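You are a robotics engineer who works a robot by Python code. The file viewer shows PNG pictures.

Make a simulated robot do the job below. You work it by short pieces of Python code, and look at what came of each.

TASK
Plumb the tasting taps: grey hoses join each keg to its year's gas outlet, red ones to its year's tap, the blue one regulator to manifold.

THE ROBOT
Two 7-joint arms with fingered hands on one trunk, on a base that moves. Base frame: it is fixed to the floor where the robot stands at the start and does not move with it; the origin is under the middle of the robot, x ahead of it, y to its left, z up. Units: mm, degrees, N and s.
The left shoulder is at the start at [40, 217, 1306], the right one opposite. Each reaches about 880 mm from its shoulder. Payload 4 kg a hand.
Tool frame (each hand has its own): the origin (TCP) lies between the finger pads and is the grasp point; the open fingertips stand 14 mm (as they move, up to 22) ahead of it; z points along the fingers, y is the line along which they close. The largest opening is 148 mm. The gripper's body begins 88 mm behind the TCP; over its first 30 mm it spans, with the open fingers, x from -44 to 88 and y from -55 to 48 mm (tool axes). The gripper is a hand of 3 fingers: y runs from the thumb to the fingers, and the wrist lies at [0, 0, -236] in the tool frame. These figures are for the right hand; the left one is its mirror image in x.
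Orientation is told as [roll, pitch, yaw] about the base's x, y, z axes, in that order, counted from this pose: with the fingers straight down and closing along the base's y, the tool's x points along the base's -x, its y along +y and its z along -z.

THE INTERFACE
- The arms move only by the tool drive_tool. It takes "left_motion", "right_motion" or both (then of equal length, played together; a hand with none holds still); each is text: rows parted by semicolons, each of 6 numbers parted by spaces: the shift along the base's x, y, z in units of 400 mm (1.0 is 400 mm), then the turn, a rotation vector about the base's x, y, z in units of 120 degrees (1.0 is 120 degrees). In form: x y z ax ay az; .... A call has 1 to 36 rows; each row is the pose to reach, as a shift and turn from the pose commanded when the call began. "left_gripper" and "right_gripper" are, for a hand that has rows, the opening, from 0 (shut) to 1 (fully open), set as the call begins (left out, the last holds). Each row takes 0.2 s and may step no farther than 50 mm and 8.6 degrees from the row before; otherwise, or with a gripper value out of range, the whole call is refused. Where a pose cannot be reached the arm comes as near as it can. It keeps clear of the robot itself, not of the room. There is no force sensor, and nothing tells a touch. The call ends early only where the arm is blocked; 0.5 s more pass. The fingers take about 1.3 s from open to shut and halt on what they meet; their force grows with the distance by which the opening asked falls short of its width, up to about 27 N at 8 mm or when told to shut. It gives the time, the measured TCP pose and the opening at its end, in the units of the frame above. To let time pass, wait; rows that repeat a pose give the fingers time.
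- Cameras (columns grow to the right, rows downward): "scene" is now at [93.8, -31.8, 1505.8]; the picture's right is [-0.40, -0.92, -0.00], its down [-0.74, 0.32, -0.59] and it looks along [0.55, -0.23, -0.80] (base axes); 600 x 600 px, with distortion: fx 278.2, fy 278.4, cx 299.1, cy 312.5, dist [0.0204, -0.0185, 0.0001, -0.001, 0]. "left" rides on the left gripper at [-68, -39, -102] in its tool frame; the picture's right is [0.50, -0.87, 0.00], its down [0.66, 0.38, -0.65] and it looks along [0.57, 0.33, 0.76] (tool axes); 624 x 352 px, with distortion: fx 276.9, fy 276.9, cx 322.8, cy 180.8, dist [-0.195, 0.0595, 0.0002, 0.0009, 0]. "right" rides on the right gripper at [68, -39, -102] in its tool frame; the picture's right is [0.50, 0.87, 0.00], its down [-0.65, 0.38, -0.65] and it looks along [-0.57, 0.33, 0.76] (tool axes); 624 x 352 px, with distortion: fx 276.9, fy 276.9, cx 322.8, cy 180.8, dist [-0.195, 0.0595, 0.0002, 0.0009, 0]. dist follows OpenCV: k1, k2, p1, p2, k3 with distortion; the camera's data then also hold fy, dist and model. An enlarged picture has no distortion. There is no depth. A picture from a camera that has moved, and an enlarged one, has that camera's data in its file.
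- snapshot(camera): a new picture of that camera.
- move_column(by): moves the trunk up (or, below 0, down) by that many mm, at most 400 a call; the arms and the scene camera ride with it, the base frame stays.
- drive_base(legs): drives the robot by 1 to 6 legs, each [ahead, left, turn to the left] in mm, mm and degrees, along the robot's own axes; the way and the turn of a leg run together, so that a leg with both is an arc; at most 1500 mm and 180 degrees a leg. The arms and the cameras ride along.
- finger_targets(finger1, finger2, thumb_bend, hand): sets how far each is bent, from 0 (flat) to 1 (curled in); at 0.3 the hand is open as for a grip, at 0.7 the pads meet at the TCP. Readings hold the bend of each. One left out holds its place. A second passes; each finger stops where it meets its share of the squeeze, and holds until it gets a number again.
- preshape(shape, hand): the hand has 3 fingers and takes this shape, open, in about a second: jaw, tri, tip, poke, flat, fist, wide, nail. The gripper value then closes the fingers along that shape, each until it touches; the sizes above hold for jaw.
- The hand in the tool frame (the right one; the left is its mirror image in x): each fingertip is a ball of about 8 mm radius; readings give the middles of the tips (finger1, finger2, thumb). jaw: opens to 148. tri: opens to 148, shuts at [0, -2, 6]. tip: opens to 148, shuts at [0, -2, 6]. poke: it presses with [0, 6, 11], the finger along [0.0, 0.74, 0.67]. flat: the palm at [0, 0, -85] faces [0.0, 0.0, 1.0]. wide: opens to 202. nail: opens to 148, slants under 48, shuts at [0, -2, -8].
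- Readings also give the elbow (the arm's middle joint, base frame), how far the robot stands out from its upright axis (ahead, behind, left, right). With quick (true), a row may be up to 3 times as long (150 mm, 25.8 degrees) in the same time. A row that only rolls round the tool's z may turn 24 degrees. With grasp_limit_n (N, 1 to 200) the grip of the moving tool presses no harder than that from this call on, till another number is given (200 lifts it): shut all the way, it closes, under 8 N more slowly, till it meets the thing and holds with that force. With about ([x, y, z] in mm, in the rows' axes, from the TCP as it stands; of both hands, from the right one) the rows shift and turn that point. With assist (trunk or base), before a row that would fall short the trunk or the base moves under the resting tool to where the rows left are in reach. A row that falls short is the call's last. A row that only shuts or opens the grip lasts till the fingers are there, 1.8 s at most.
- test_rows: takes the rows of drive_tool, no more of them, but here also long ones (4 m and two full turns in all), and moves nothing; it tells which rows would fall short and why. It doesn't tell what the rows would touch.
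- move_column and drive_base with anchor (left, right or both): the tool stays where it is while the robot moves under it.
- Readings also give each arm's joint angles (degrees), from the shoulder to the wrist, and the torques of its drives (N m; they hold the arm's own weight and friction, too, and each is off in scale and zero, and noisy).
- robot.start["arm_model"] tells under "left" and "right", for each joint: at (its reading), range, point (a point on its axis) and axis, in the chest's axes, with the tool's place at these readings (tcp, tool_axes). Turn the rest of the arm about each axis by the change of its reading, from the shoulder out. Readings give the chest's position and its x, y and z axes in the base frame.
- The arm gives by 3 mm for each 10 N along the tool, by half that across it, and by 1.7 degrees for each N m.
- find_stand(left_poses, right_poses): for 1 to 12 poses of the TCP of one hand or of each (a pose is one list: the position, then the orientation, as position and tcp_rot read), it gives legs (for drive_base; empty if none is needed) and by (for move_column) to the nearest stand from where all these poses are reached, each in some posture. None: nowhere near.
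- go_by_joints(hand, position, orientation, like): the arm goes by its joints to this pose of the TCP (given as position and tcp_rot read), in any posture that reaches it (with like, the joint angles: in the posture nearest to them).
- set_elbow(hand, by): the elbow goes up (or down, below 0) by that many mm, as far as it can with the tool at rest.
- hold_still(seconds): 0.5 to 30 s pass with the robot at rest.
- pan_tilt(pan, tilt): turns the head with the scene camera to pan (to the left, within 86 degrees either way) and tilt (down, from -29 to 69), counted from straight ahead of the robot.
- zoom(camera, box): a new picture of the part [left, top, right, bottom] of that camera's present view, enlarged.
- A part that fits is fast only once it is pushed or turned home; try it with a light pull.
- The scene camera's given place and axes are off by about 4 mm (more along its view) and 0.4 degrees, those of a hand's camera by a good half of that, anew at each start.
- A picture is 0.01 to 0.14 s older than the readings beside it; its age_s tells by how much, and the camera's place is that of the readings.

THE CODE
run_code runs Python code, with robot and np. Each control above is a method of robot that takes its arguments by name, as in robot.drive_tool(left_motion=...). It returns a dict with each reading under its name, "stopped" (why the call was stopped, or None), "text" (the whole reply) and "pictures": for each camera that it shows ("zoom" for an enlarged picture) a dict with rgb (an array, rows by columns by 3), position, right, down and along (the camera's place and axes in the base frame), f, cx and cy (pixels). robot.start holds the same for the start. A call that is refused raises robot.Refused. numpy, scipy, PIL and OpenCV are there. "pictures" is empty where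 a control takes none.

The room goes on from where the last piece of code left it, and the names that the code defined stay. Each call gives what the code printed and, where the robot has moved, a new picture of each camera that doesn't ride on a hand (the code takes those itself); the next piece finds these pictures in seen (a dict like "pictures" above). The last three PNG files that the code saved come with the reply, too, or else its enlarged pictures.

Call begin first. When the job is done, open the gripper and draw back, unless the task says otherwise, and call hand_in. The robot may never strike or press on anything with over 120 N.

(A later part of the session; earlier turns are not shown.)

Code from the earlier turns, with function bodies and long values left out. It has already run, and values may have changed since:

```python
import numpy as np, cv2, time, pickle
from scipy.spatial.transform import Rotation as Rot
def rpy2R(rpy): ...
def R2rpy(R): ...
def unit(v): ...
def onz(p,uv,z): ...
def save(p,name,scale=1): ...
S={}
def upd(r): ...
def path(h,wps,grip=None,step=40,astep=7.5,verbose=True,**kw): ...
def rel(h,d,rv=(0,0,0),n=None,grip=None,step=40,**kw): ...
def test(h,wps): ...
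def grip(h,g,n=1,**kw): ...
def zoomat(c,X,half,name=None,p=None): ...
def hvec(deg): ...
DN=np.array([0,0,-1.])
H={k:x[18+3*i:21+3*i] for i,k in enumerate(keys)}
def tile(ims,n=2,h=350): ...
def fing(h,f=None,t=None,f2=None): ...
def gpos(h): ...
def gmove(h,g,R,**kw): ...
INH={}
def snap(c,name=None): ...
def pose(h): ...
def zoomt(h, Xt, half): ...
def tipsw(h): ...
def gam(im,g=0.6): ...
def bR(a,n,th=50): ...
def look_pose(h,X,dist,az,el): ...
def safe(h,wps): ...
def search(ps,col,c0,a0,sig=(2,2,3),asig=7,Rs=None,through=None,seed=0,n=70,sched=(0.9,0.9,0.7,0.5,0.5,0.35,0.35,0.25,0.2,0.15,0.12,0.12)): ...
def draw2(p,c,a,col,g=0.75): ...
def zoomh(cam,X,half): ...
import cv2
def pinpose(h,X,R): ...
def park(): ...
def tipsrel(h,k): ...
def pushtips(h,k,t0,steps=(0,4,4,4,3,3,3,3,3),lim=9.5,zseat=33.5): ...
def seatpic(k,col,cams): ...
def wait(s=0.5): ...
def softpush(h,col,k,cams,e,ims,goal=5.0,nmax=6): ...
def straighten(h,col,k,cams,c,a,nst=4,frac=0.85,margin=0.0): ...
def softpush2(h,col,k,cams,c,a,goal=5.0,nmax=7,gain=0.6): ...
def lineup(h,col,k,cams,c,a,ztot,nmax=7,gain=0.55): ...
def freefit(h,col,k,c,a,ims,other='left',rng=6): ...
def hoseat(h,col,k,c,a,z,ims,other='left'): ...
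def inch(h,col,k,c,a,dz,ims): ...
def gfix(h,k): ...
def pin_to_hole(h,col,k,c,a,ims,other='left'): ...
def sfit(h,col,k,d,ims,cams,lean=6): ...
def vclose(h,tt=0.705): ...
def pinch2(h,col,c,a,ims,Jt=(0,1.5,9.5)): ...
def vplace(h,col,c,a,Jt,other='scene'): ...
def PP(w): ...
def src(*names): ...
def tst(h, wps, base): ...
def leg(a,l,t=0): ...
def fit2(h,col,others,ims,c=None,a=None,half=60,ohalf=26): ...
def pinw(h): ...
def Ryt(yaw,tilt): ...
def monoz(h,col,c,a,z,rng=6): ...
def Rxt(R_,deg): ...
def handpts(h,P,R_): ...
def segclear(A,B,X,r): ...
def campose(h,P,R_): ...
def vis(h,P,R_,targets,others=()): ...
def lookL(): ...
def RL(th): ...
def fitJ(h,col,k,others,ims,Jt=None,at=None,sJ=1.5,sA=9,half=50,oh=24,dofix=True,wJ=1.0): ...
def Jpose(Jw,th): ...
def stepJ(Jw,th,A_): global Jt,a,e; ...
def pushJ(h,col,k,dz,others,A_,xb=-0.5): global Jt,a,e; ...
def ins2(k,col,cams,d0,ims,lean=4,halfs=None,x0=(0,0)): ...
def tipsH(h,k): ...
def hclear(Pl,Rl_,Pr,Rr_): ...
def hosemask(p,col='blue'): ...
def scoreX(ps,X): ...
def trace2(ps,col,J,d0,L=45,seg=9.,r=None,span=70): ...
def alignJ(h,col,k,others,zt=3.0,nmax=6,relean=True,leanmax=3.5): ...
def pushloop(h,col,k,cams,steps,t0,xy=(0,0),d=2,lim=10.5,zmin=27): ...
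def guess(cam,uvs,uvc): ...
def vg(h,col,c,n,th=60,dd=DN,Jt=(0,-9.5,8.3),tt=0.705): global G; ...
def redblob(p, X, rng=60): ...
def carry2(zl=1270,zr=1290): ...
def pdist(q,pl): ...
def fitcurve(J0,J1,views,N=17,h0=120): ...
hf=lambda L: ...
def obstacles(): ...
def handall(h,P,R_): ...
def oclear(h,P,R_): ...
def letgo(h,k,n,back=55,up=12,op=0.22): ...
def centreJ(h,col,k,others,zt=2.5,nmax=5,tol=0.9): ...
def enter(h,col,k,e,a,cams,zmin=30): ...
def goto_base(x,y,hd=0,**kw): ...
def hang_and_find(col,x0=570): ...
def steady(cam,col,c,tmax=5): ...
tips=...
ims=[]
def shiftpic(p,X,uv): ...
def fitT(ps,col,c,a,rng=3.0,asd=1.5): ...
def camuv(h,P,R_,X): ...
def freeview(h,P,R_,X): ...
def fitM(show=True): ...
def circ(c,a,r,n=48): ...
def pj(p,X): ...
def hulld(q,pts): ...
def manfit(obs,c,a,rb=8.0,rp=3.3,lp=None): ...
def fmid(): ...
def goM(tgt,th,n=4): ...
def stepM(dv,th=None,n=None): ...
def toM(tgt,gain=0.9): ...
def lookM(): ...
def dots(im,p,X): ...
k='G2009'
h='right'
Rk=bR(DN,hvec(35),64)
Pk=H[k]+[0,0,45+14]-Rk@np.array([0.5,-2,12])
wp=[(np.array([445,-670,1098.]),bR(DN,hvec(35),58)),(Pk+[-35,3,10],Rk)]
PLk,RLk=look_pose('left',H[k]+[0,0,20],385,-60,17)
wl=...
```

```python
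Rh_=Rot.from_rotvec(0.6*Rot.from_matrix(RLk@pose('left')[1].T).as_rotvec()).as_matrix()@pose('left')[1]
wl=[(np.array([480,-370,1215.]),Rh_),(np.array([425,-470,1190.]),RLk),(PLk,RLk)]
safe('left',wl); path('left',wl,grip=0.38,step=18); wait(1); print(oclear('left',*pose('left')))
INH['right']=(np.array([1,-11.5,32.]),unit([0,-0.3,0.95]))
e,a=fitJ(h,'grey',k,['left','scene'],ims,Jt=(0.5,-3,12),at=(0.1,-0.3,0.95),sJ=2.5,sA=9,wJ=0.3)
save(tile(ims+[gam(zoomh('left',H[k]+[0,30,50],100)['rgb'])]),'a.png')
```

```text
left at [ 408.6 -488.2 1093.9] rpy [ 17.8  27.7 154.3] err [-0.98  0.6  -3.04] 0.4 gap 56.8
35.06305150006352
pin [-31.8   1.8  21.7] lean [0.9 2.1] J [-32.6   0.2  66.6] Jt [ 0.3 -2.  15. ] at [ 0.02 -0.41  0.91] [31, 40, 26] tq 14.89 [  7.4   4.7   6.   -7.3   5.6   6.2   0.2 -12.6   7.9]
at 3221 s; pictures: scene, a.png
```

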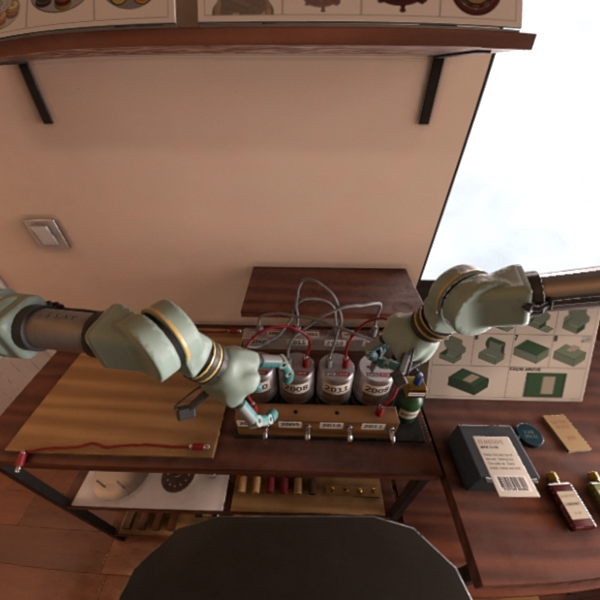

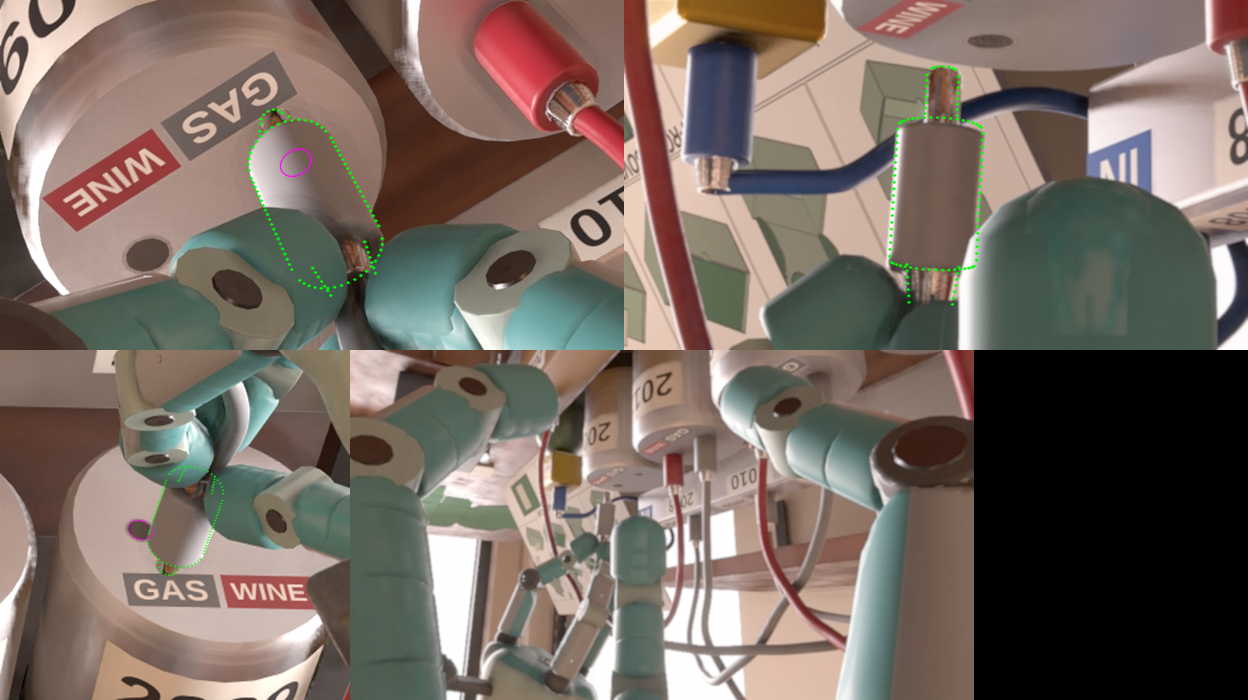

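```python
grip('left',0.55,2)
rel(h,np.array([-1,0,9])-e,n=8); wait(1)
e,a=fitJ(h,'grey',k,['left','scene'],ims,sJ=2,sA=6,wJ=0.4)
save(tile(ims+[zoomat('scene',np.array([540,-620,1080.]),100)['rgb']]),'a.png')
```

```text
pin [-1.8  2.7 10.4] lean [2.4 4.4] J [-3.7 -0.7 55.2] Jt [ 0.4 -3.  13.9] at [ 0.03 -0.37  0.93] [30, 44, 29] tq 16.05 [  7.4   4.7   6.   -7.3   5.6   6.2   0.2 -12.6   7.9]
at 3225 s; pictures: scene, a.png
```

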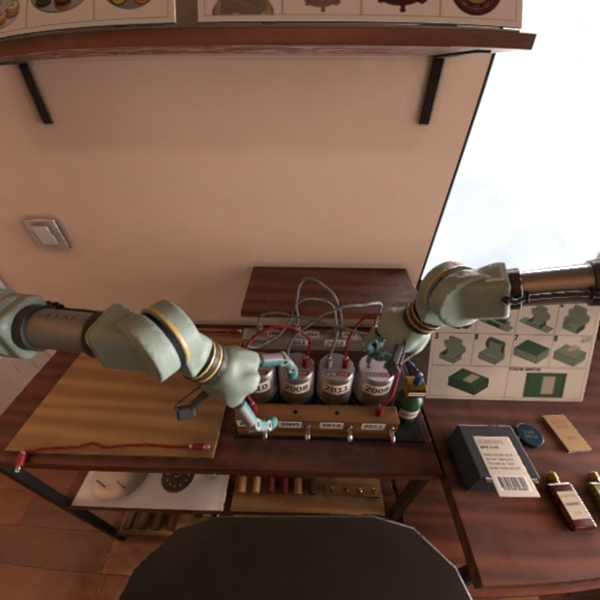

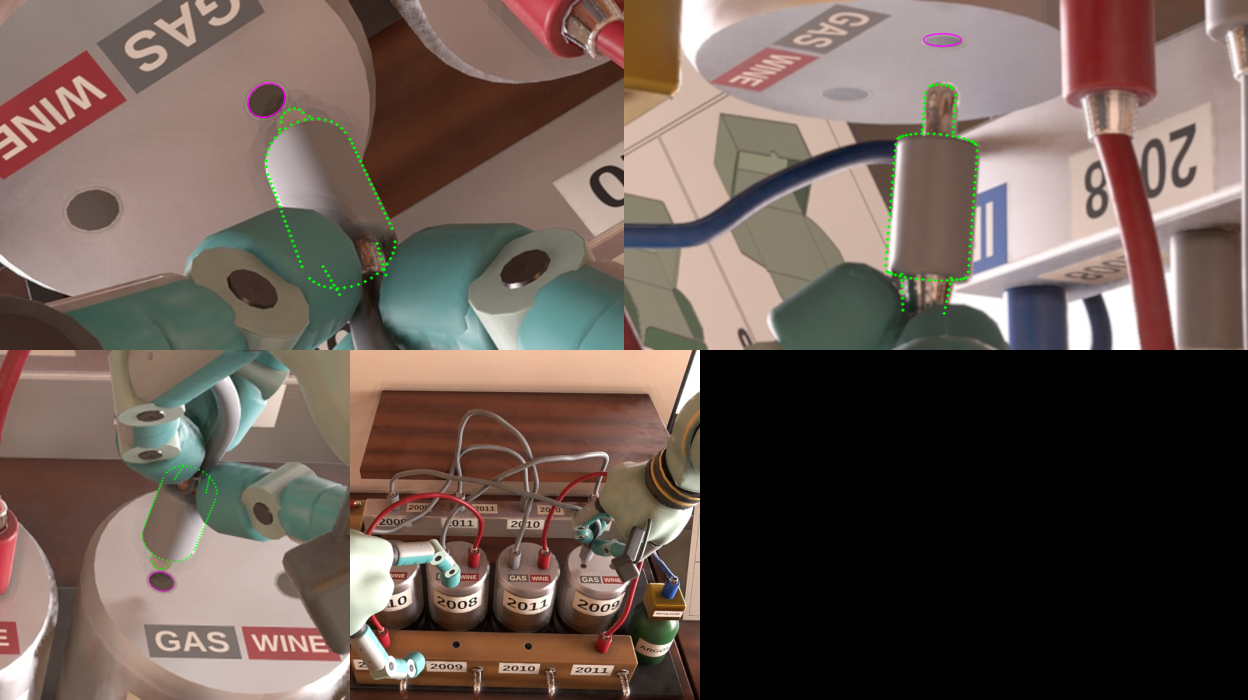

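```python
wp=[pinpose(h,H[k]+[0,0,6],bR(DN,hvec(35),69))]; safe(h,wp); path(h,wp,step=4,astep=2,verbose=False); wait(0.8)
e,a=centreJ(h,'grey',k,['left','scene'],tol=0.7); print(tipsH(h,k).round(1))
save(tile(ims),'a.png')
```

```text
pin [ 0.5 -1.3  5.5] lean [ 0.8 -0.3] J [-0.1 -1.  50.4] Jt [ 1.1 -3.  13.6] at [-0.01 -0.35  0.94] [32, 45, 27] tq 16.64 [  7.4   4.7   6.   -7.3   5.6   6.2   0.2 -12.6   7.9]
pin [ 0.8 -0.2  3.3] lean [ 0.8 -0.3] J [ 0.1  0.1 48.2] Jt [ 1.1 -3.  13.6] at [-0.01 -0.35  0.94] [30, 44, 29] tq 16.32 [  7.4   4.7   6.   -7.3   5.6   6.2   0.2 -12.6   7.9]
pin [ 1.1 -0.5  2.5] lean [ 0.  -0.6] J [ 1.1 -0.  47.4] Jt [ 0.8 -2.5 14.1] at [-0.   -0.36  0.93] [32, 44, 27] tq 16.92 [  7.4   4.7   6.   -7.3   5.6   6.2   0.2 -12.6   7.9]
pin [0.  0.6 2.6] lean [ 0.1 -0.6] J [-0.1  1.  47.5] Jt [ 0.9 -2.8 14.3] at [-0.01 -0.36  0.93] [30, 47, 28] tq 16.9 [  7.4   4.7   6.   -7.3   5.6   6.2   0.2 -12.6   7.9]
[[-0.5  8.7 57.9]
 [ 8.7 -2.8 58. ]
 [-9.  -6.1 49.9]]
at 3232 s; pictures: scene, a.png
```

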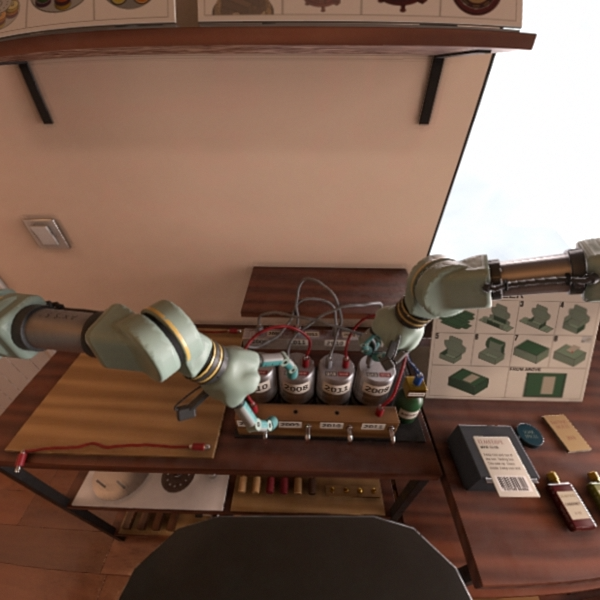

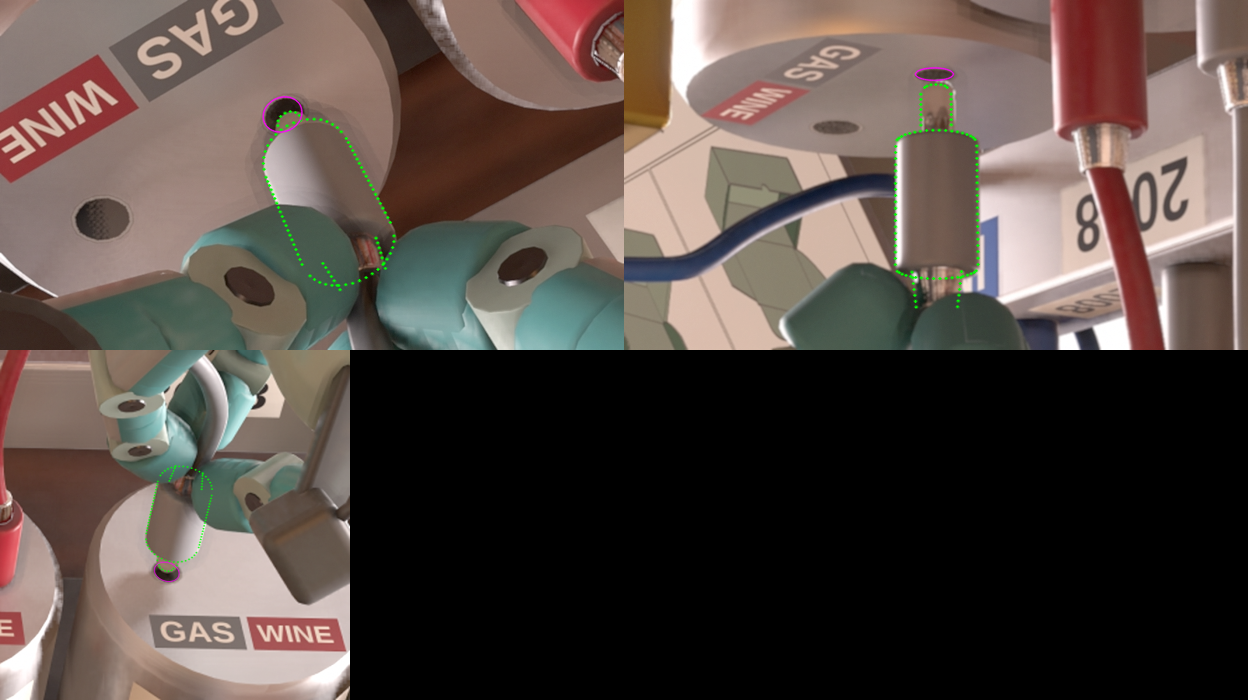

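```python
t0=S[h+'_joint torques'][0]
rel(h,[0,-0.4,-5.5],n=4); wait(0.5)
d,A_=pushloop(h,'grey',k,['left','scene'],(2,2.5,2.5,2.5,2.5,2.5,2.5,2.5,2),t0,xy=(-0.2,-0.5),d=3,zmin=30)
save(tile(A_+[gam(zoomt(h,[0,-4,24],50)['rgb'])]),'a.png')
```

```text
tips [-0.4 -0.8 47.8] dtq 2.1 [  7.4   4.7   6.   -7.3   5.6   6.2   0.2 -12.6   7.9] scene no holes
G2009 depth 2.3 lean 1.4 -1.9 J [-1.3  1.4 42.6] sc [38, 25]
 tips [ 0.4  1.4 47.8] dtq 2.6 [  6.8   5.9   6.   -6.2   5.8   5.7   0.3 -10.4   7.5] scene no holes
G2009 depth 3.3 lean 0.1 -4.1 J [-0.3  2.8 41.5] sc [37, 24]
 tips [-0.5  0.2 44.7] dtq 3.0 [  6.8   5.9   6.   -6.2   5.8   5.7   0.3 -10.4   7.5] scene no holes
G2009 depth 5.1 lean -0.8 -2.3 J [-0.   1.7 39.7] sc [33, 23]
 tips [ 1.2  0.  43.9] dtq 2.7 [ 7.   7.6  4.6 -6.1  7.5  5.8  0.1 -8.9  6.1] scene no holes
G2009 depth 6.2 lean -4.6 -1.7 J [ 3.3  1.1 38.6] sc [30, 18]
 tips [ 0.9  0.3 43. ] dtq 3.3 [ 7.   7.7  4.6 -6.   8.2  6.7 -0.9 -8.1  5.6] scene no holes
G2009 depth 5.8 lean -4.3 -4.1 J [ 2.7  2.7 38.9] sc [29, 20]
right no holes
 tips [-1.1 -1.7 39.3] dtq 4.4 [ 6.3  7.4  5.  -9.9  2.8  6.1  0.1 -9.5  2.5] scene no holes
G2009 depth 6.3 lean -1.4 -3.2 J [ 0.5  2.  38.5] sc [32, 19]
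right no holes
 tips [ 0.1 -0.8 39.4] dtq 6.1 [ 5.9  8.9  6.2 -8.8  5.3  7.5  0.2 -7.5  7.4] scene no holes
G2009 depth 7.3 lean -3.6 -4.0 J [ 2.3  2.5 37.5] sc [26, 18]
right no holes
 tips [-0.5 -1.1 36.2] dtq 5.4 [  6.6   7.1   6.3  -7.6   5.    4.6  -0.3 -10.7   6.9] scene no holes
G2009 depth 9.8 lean -1.2 -1.5 J [ 0.7  1.4 35. ] sc [26, 12]
right no holes
right no holes
 tips [-1.4 -1.4 35.3] dtq 7.2 [  7.    7.1   5.9  -6.5   3.9   6.    0.2 -10.    6. ] scene no holes
G2009 depth 11.8 lean -1.3 -2.2 J [ 0.5  1.7 33.1] sc [24, 12]
at 3249 s; pictures: scene, a.png
```

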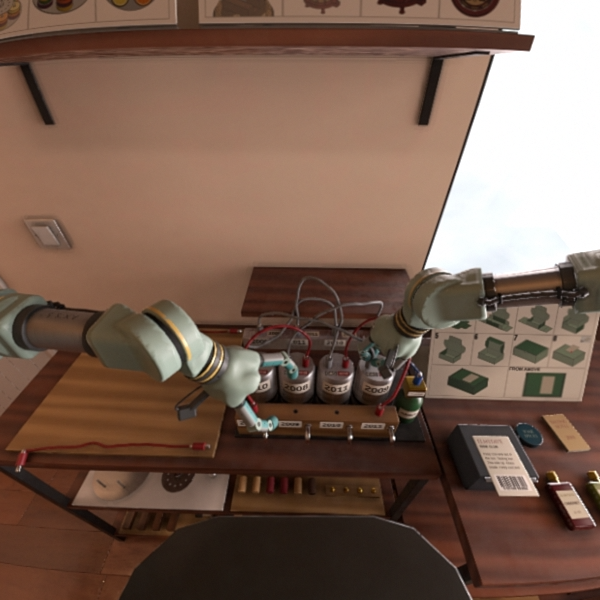

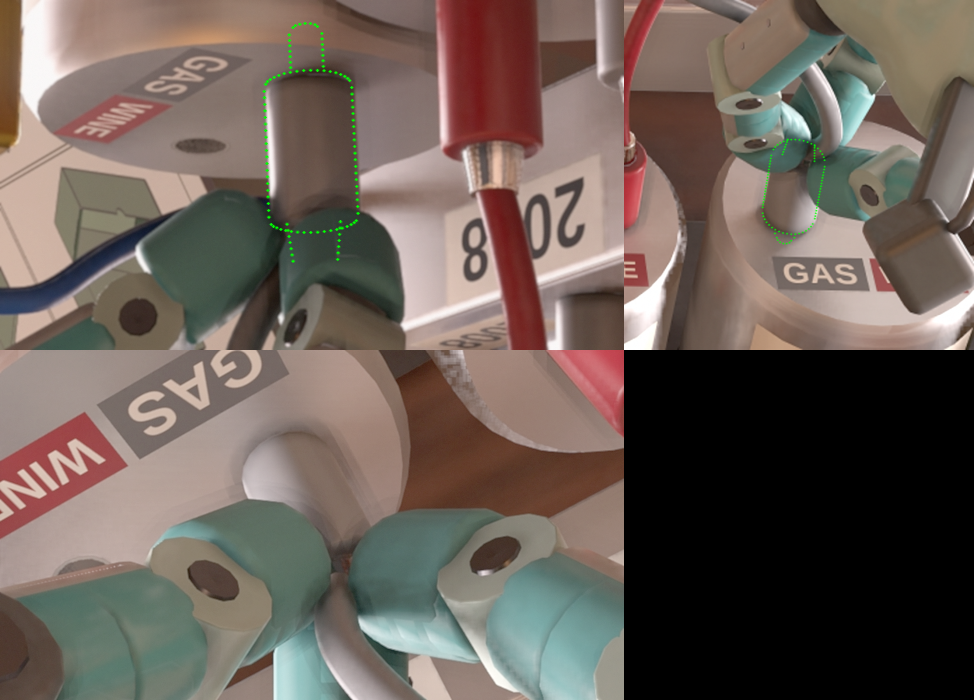

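```python
d,A_=pushloop(h,'grey',k,['left'],(2.5,),t0,xy=(-0.5,-1),d=11,zmin=30)
letgo(h,k,hvec(35),back=75,up=20); rel(h,[-40,10,30],n=5); wait(1)
A2=[]; ins2(k,'grey',['left','scene'],10.5,A2)
save(tile(A_+A2),'a.png'); save(zoomat('scene',np.array([520,-620,1060.]),110)['rgb'],'b.png')
```

```text
right no holes
right no holes
 tips [-0.5 -0.9 35.2] dtq 7.9 [ 8.2  7.7  6.  -6.2  4.5  6.2 -0.5 -7.9  5.9] G2009 depth 11.3 lean -3.4 -1.1 J [ 2.2  0.8 33.6] sc [24]
unloaded [-0.6  0.9 42.2]
scene no holes
G2009 depth 11.5 lean 0.9 -1.1 J [-1.   0.9 33.4] sc [37, 39]
at 3261 s; pictures: scene, a.png, b.png
```

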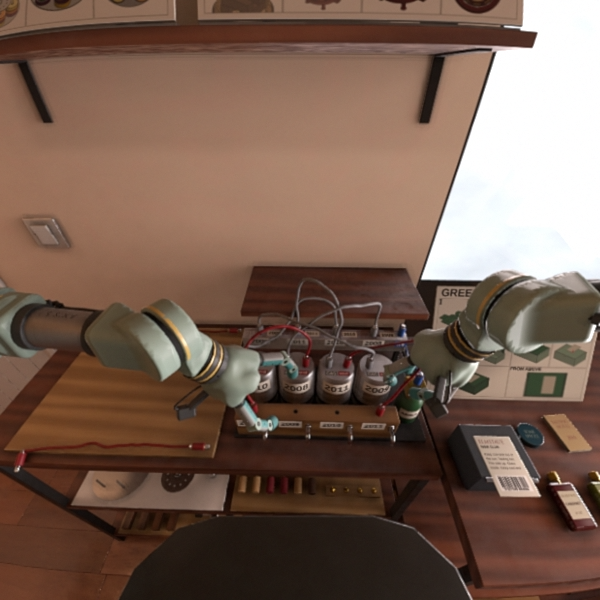

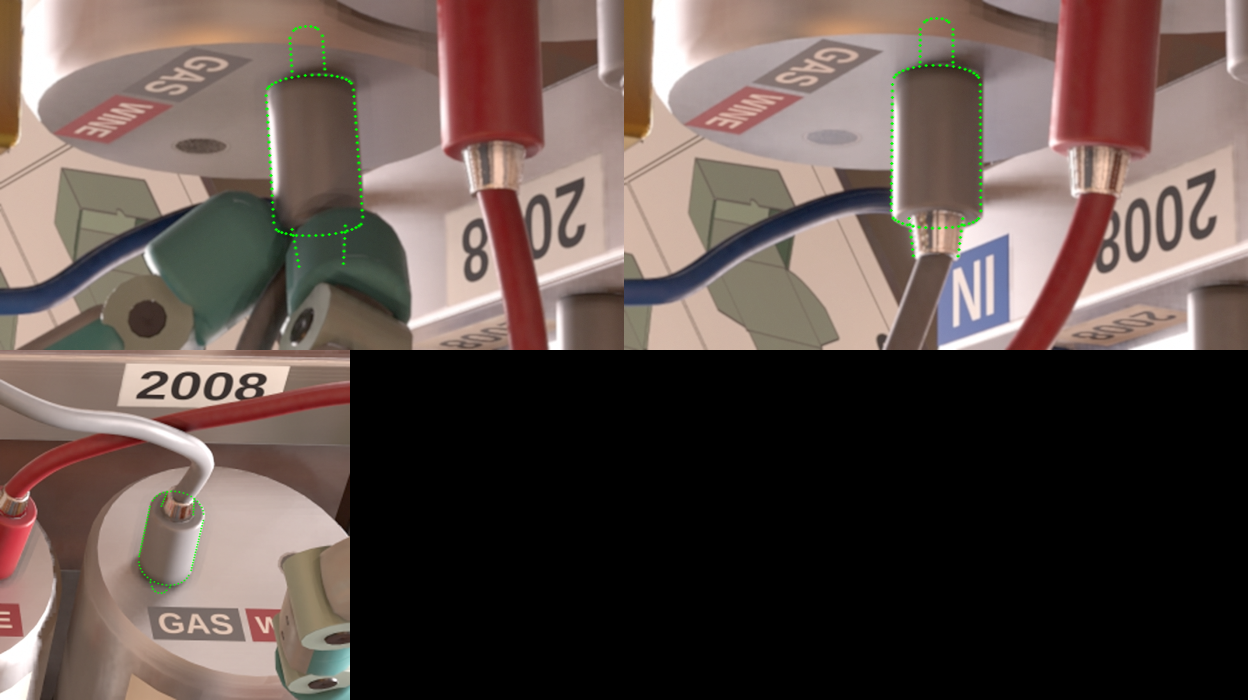

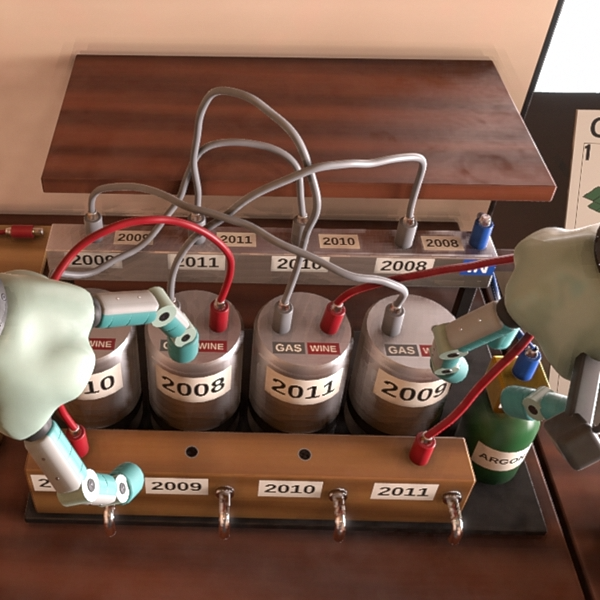

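```python
P,R_=pose('right'); print(P,tipsw('right').round())
save(tile([gam(snap('right')['rgb']),cv2.rotate(gam(zoomh('left',P+[20,-10,10],70)['rgb']),cv2.ROTATE_180),zoomat('scene',P+[20,-10,0],60)['rgb']],2,h=420),'a.png')
```

```text
[ 428.8 -736.6 1104.1] [[ 428. -712. 1103.]
 [ 452. -746. 1103.]
 [ 411. -749. 1091.]]
at 3261 s; pictures: a.png
```

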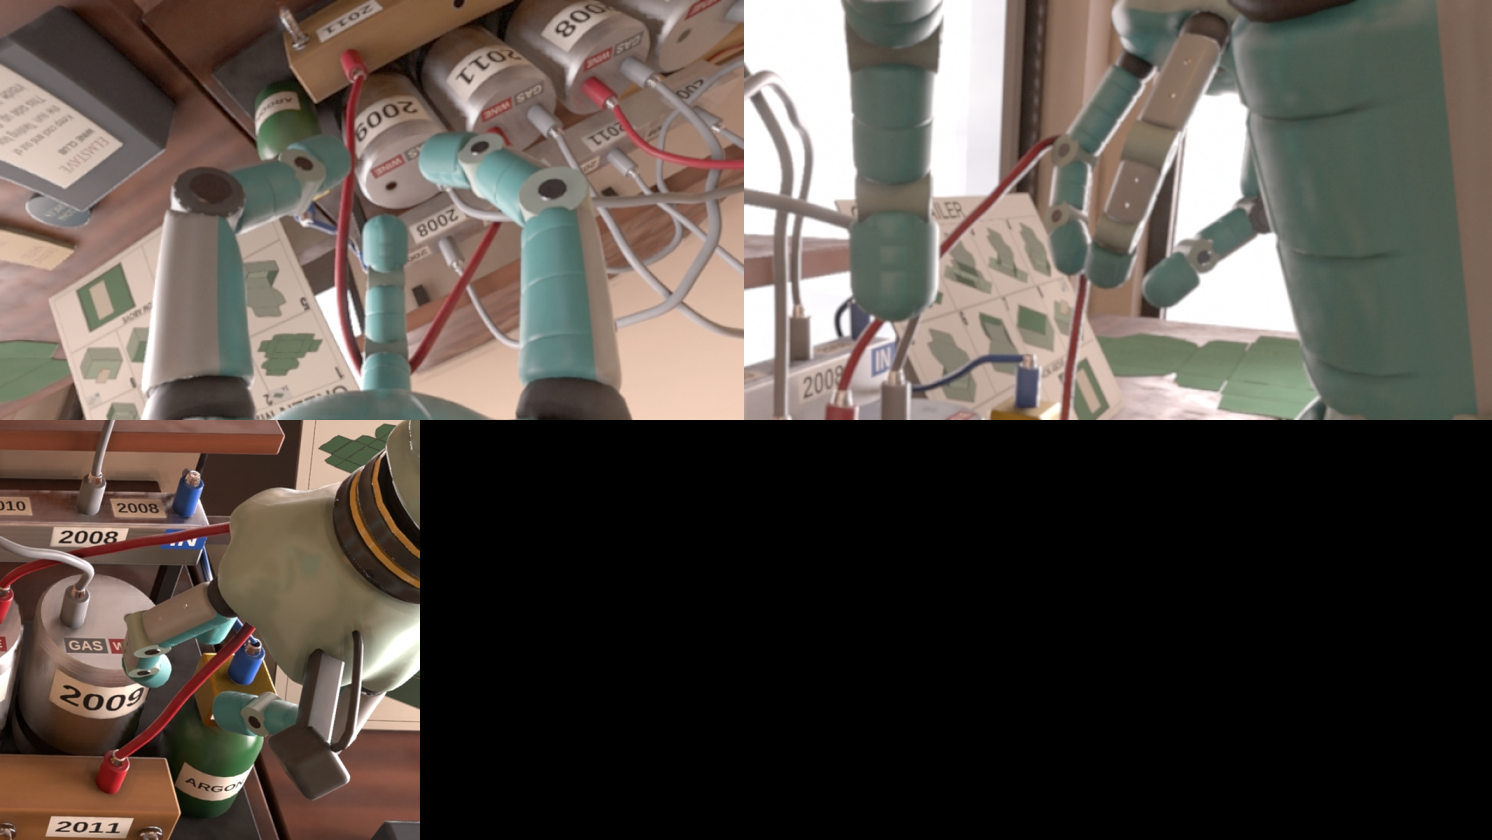

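```python
rel('left',[-5,70,70],n=6)
rel('right',[-12,35,0],n=6); wait(0.5); i1=gam(snap('right')['rgb'])
rel('right',[-25,20,50],n=8); wait(1.5); i2=gam(snap('right')['rgb'])
save(tile([i1,i2]),'a.png'); save(zoomat('scene',np.array([520,-620,1060.]),110)['rgb'],'b.png')
```

```text
at 3269 s; pictures: scene, a.png, b.png
```

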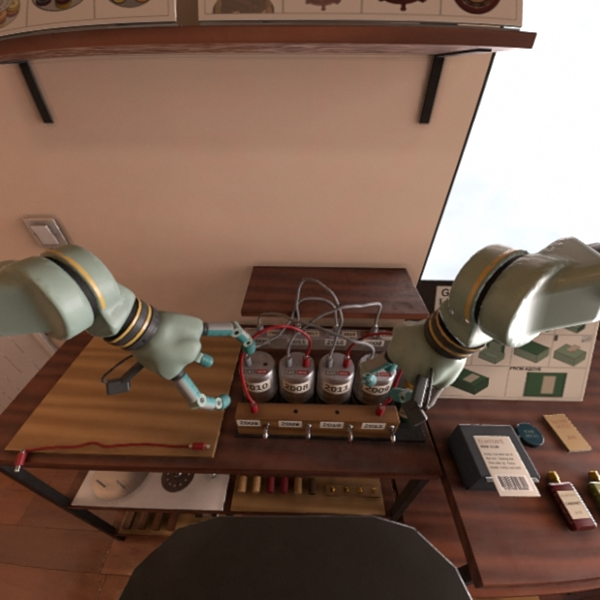

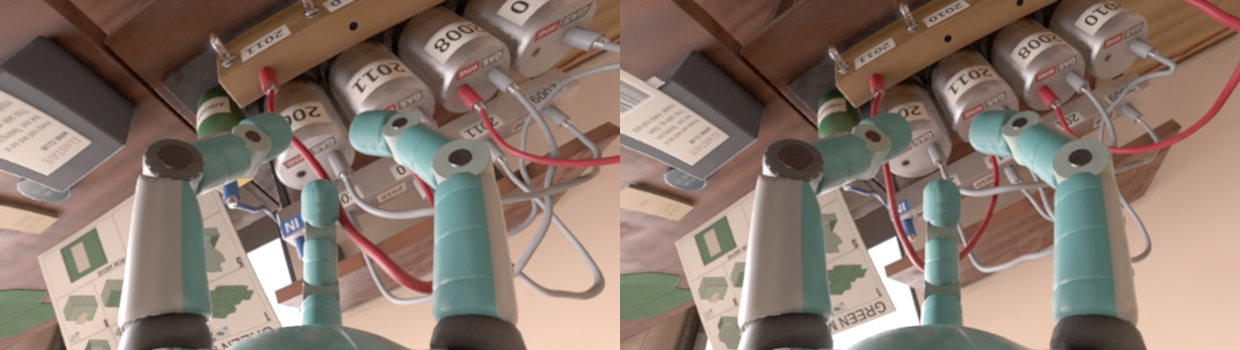

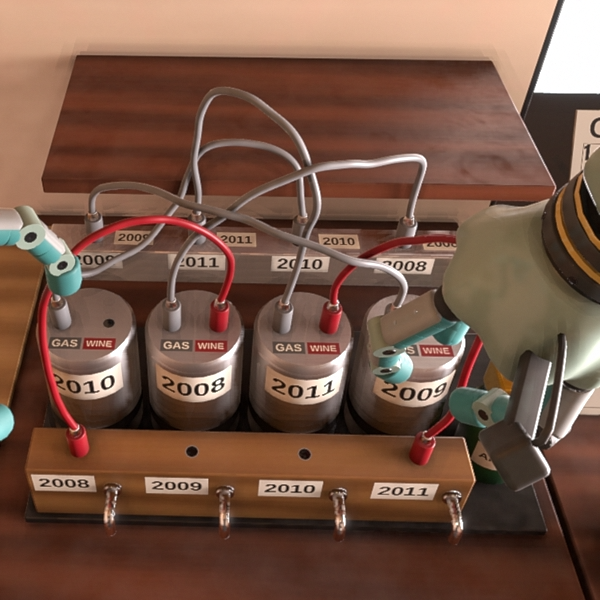

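```python
rel('right',[0,0,45],n=4); rel('left',[10,40,45],n=4); park()
save(zoomat('scene',np.array([520,-620,1060.]),110)['rgb'],'b.png')
goto_base(-10,-90,0); wait(1)
Z=zoomat('scene',np.array([400,50,880.]),45); Z2=zoomat('scene',np.array([415,-260,880.]),45)
save(tile([Z['rgb'],Z2['rgb']],2,h=600),'a.png')
```

```text
right at [ 410.4 -789.  1188.2] rpy [ 27.9   0.1 -59.9] err [-0.4 -0.7 -1.8] 0.2 gap 59.8
left at [ 470.2 -328.8 1170.4] rpy [ -0.2  -0.3 -90. ] err [-0.6 -0.5  0.4] 0.4 gap 58.7
base [-8.2, -91.4, -0.0] None
at 3281 s; pictures: scene, b.png, a.png
```

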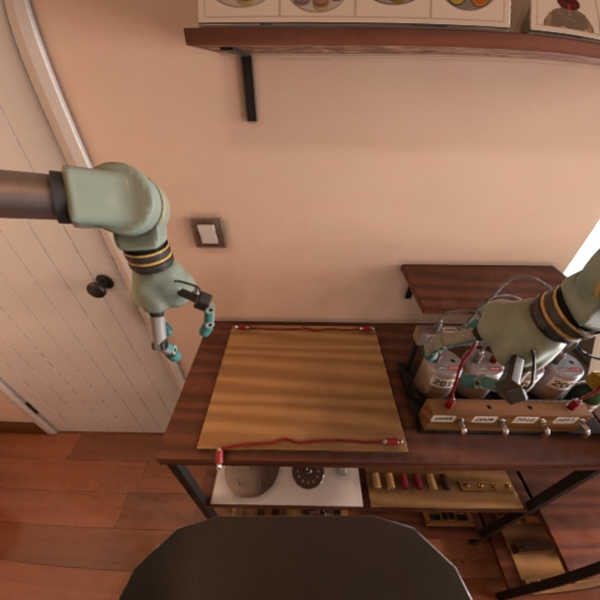

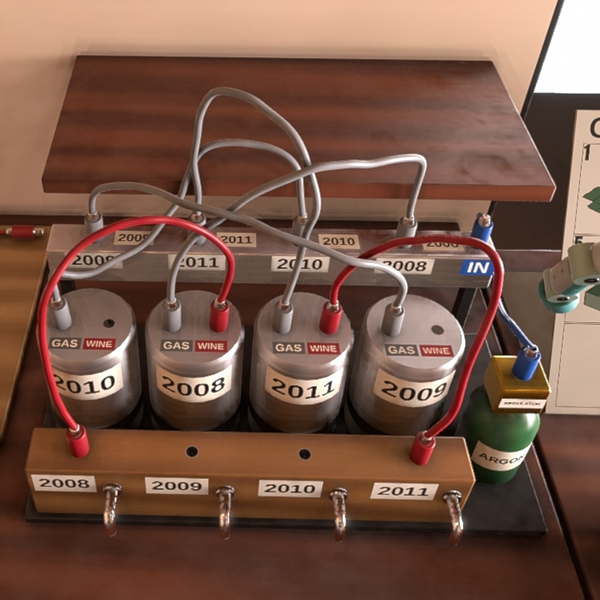

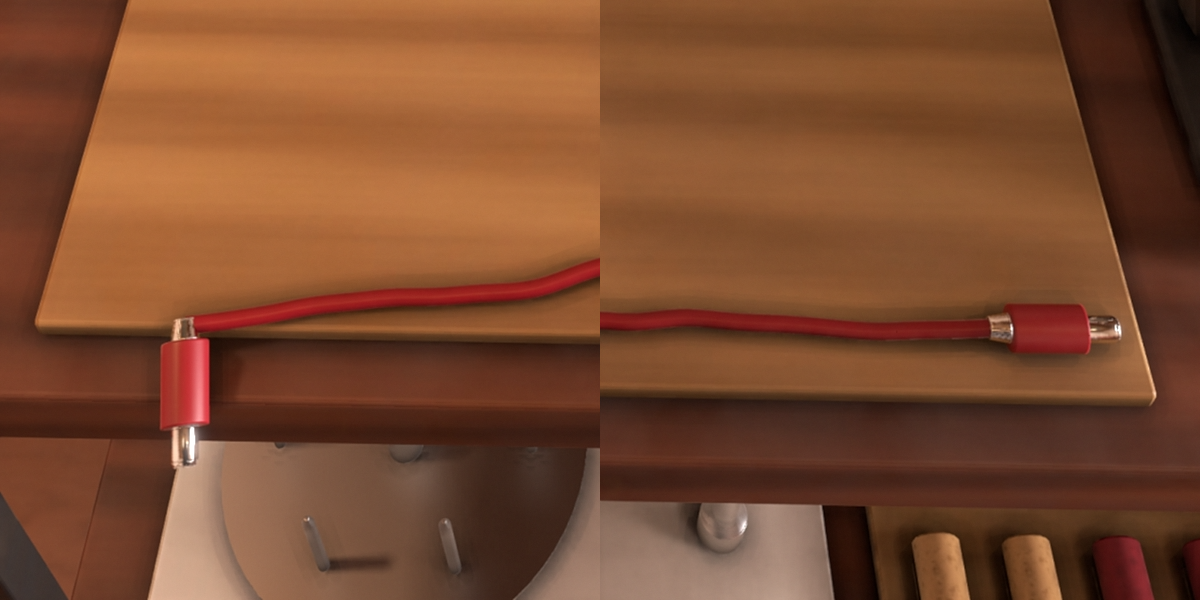

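```python
Z=zoomat('scene',np.array([400,50,880.]),45); c=onz(Z,(185,383),871.5); print(c,onz(Z,(183,322),873),onz(Z,(300,337),870),onz(Z,(300,403),863))
c,a,sc=search([Z],'red',c,np.array([-1,0,0.]),sig=(2,2,2),asig=5); print(c,a,sc)
R_=rpy2R([0,0,-90]); wp=[(np.array([400,70,1020.]),R_),(np.array([c[0]-6,c[1],935.]),R_)]; safe('left',wp); path('left',wp,grip=0.42); wait(1)
V=zoomh('left',c,62); Z=zoomat('scene',c,25)
c,a,sc=search([V],'red',np.array([c[0],c[1],871.5]),a,sig=(3,3,1.5),asig=5); print(c,a,sc)
save(tile([draw2(V,c,a,'red'),draw2(Z,c,a,'red')]),'a.png')
```

```text
[376.18  86.01 871.5 ] [395.87  90.62 873.  ] [391.92  49.93 870.  ] [372.97  47.8  863.  ]
[375.64  86.45 871.32] [-0.97 -0.17 -0.18] [51.5]
left at [370.1  87.9 935.3] rpy [  0.2   0.  -89.9] err [0.46 1.45 0.3 ] 0.2 gap 61.9
[375.24  84.76 871.76] [-0.96 -0.17 -0.24] [64.2]
at 3285 s; pictures: scene, a.png
```

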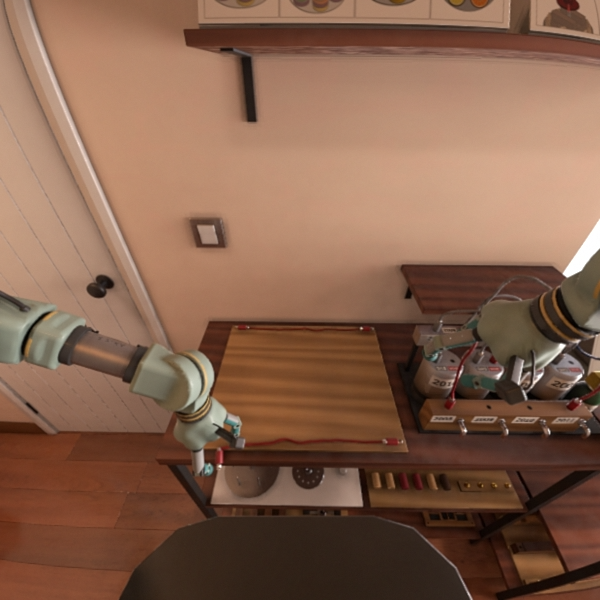

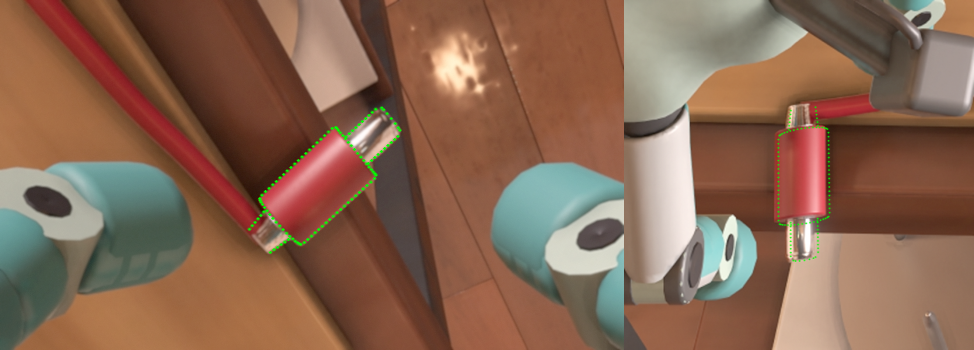

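```python
G=np.array([0,8.4,6.]); R_=rpy2R([0,0,-80]); print(R_[:,1])
fing('left',0.615,0.53); print(tips('left').ravel())
g=c.copy(); g[2]=873.3
gmove('left',g+[0,0,22],R_,step=8,verbose=False); wait(0.7)
V=zoomh('left',c,62); c,a,sc=search([V],'red',c,a,sig=(2,2,1),asig=3); e=gpos('left')-c; print(c,sc,e); im=[draw2(V,c,a,'red')]
P,Rr=V['tcp']; e=P+Rr@G-c; print('in picture',e)
rel('left',[-e[0],-e[1],873.3-(P+Rr@G)[2]],n=6); wait(0.7); V=zoomt('left',G,60); im.append(gam(V['rgb'])); print(tipsw('left').round(1))
save(tile(im+[zoomat('scene',c,25)['rgb']]),'a.png')
```

```text
[0.98 0.17 0.  ]
[-21.4  13.2   6.3  22.2  12.4   5.9  -0.2 -38.6   5.7]
[374.69  85.27 871.68] [58.1] [ 0.53  0.46 23.44]
in picture [ 0.53  0.46 23.44]
[[382.9  65.5 873.4]
 [375.9 108.2 874.4]
 [329.4  77.5 874.5]]
at 3290 s; pictures: scene, a.png
```

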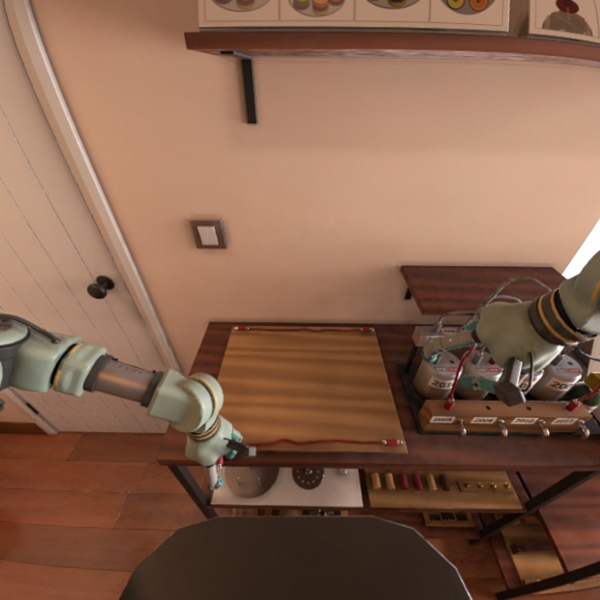

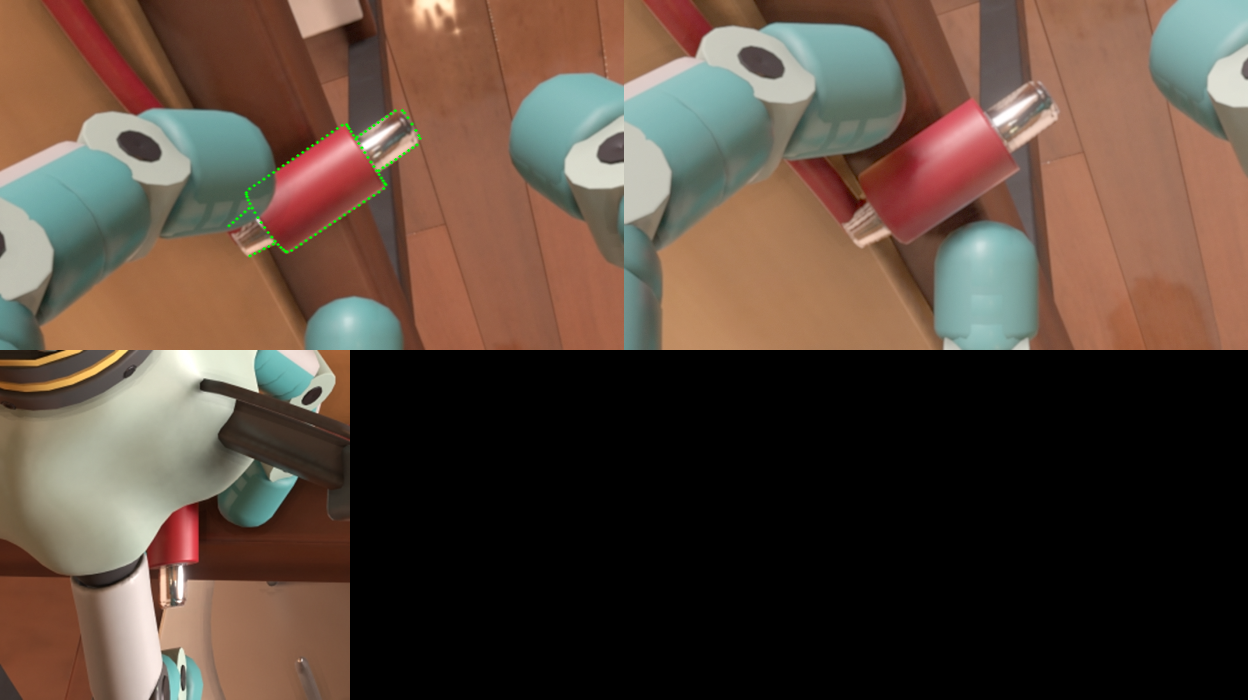

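```python
rel('left',[1,-0.7,-1.6],n=2); wait(0.3); fing('left',0.685); print(tips('left').ravel())
rel('left',[4,0,12],n=4); rel('left',[12,0,14],n=4); wait(0.5); print(tips('left').ravel())
save(tile([gam(zoomt('left',G,60)['rgb']),zoomat('scene',gpos('left'),40)['rgb']]),'a.png')
```

```text
[-11.8   4.6   6.6  11.8   4.1   7.2  -0.2 -38.6   5.7]
[-11.8   4.6   6.6  12.7   4.9   7.   -0.2 -38.6   5.7]
at 3296 s; pictures: scene, a.png
```

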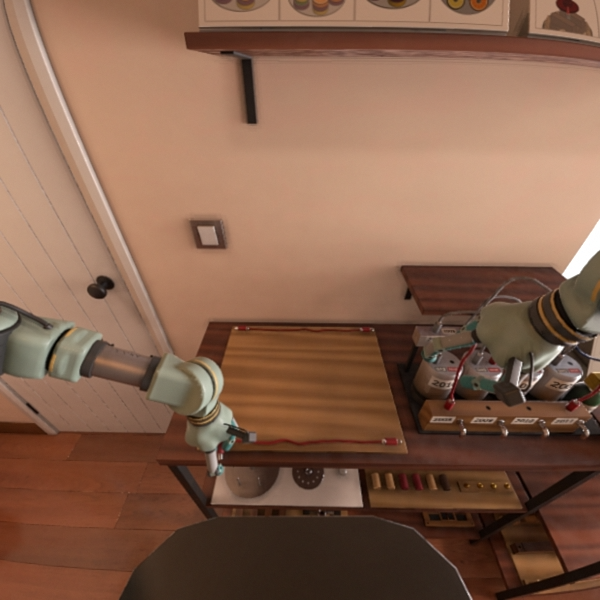

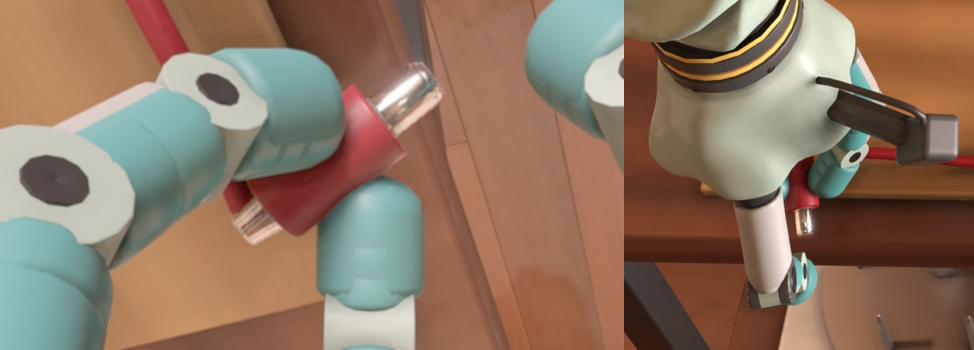

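```python
G=np.array([0,6,6.])
w=[(np.array([440,80,902.])-rpy2R([0,0,-115])@G,rpy2R([0,0,-115])),(np.array([482,85,898.])-rpy2R([0,0,-180])@G,rpy2R([0,0,-180]))]
safe('left',w); path('left',w,step=8,astep=4); wait(0.5)
rel('left',[0,0,880.0-gpos('left')[2]],n=5); wait(0.5); print(gpos('left'),tipsw('left')[:,2])
fing('left',0.6); rel('left',[0,0,45],n=5); wait(1)
save(tile([gam(zoomt('left',[0,6,45],80)['rgb']),zoomat('scene',np.array([460,-80,880.]),130)['rgb']]),'a.png')
```

```text
left at [481.2  89.3 902.5] rpy [   0.    -0.5 -179.7] err [-0.8 -1.7 -1.5] 0.6 gap 31.0
[482.48  83.49 882.31] [882.4  881.63 882.53]
at 3309 s; pictures: scene, a.png
```

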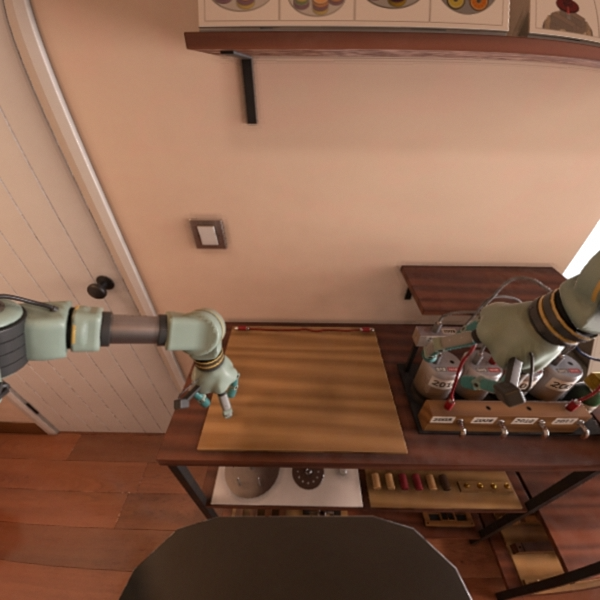

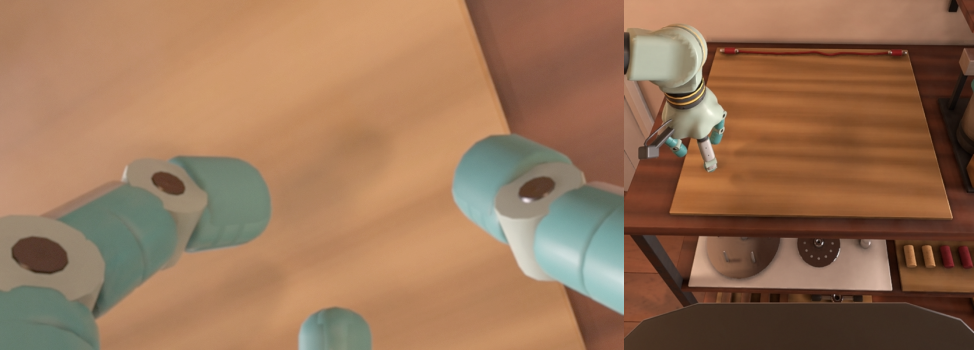

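```python
rel('left',[0,30,150],n=8)
r=upd(robot.pan_tilt(pan=0,tilt=69)); s=snap('scene'); save(s['rgb'],'a.png')
Z=robot.zoom(camera='scene',box=[150,150,450,450]); save(Z['pictures']['zoom']['rgb'],'b.png')
```

```text
at 3313 s; pictures: scene, a.png, b.png
```

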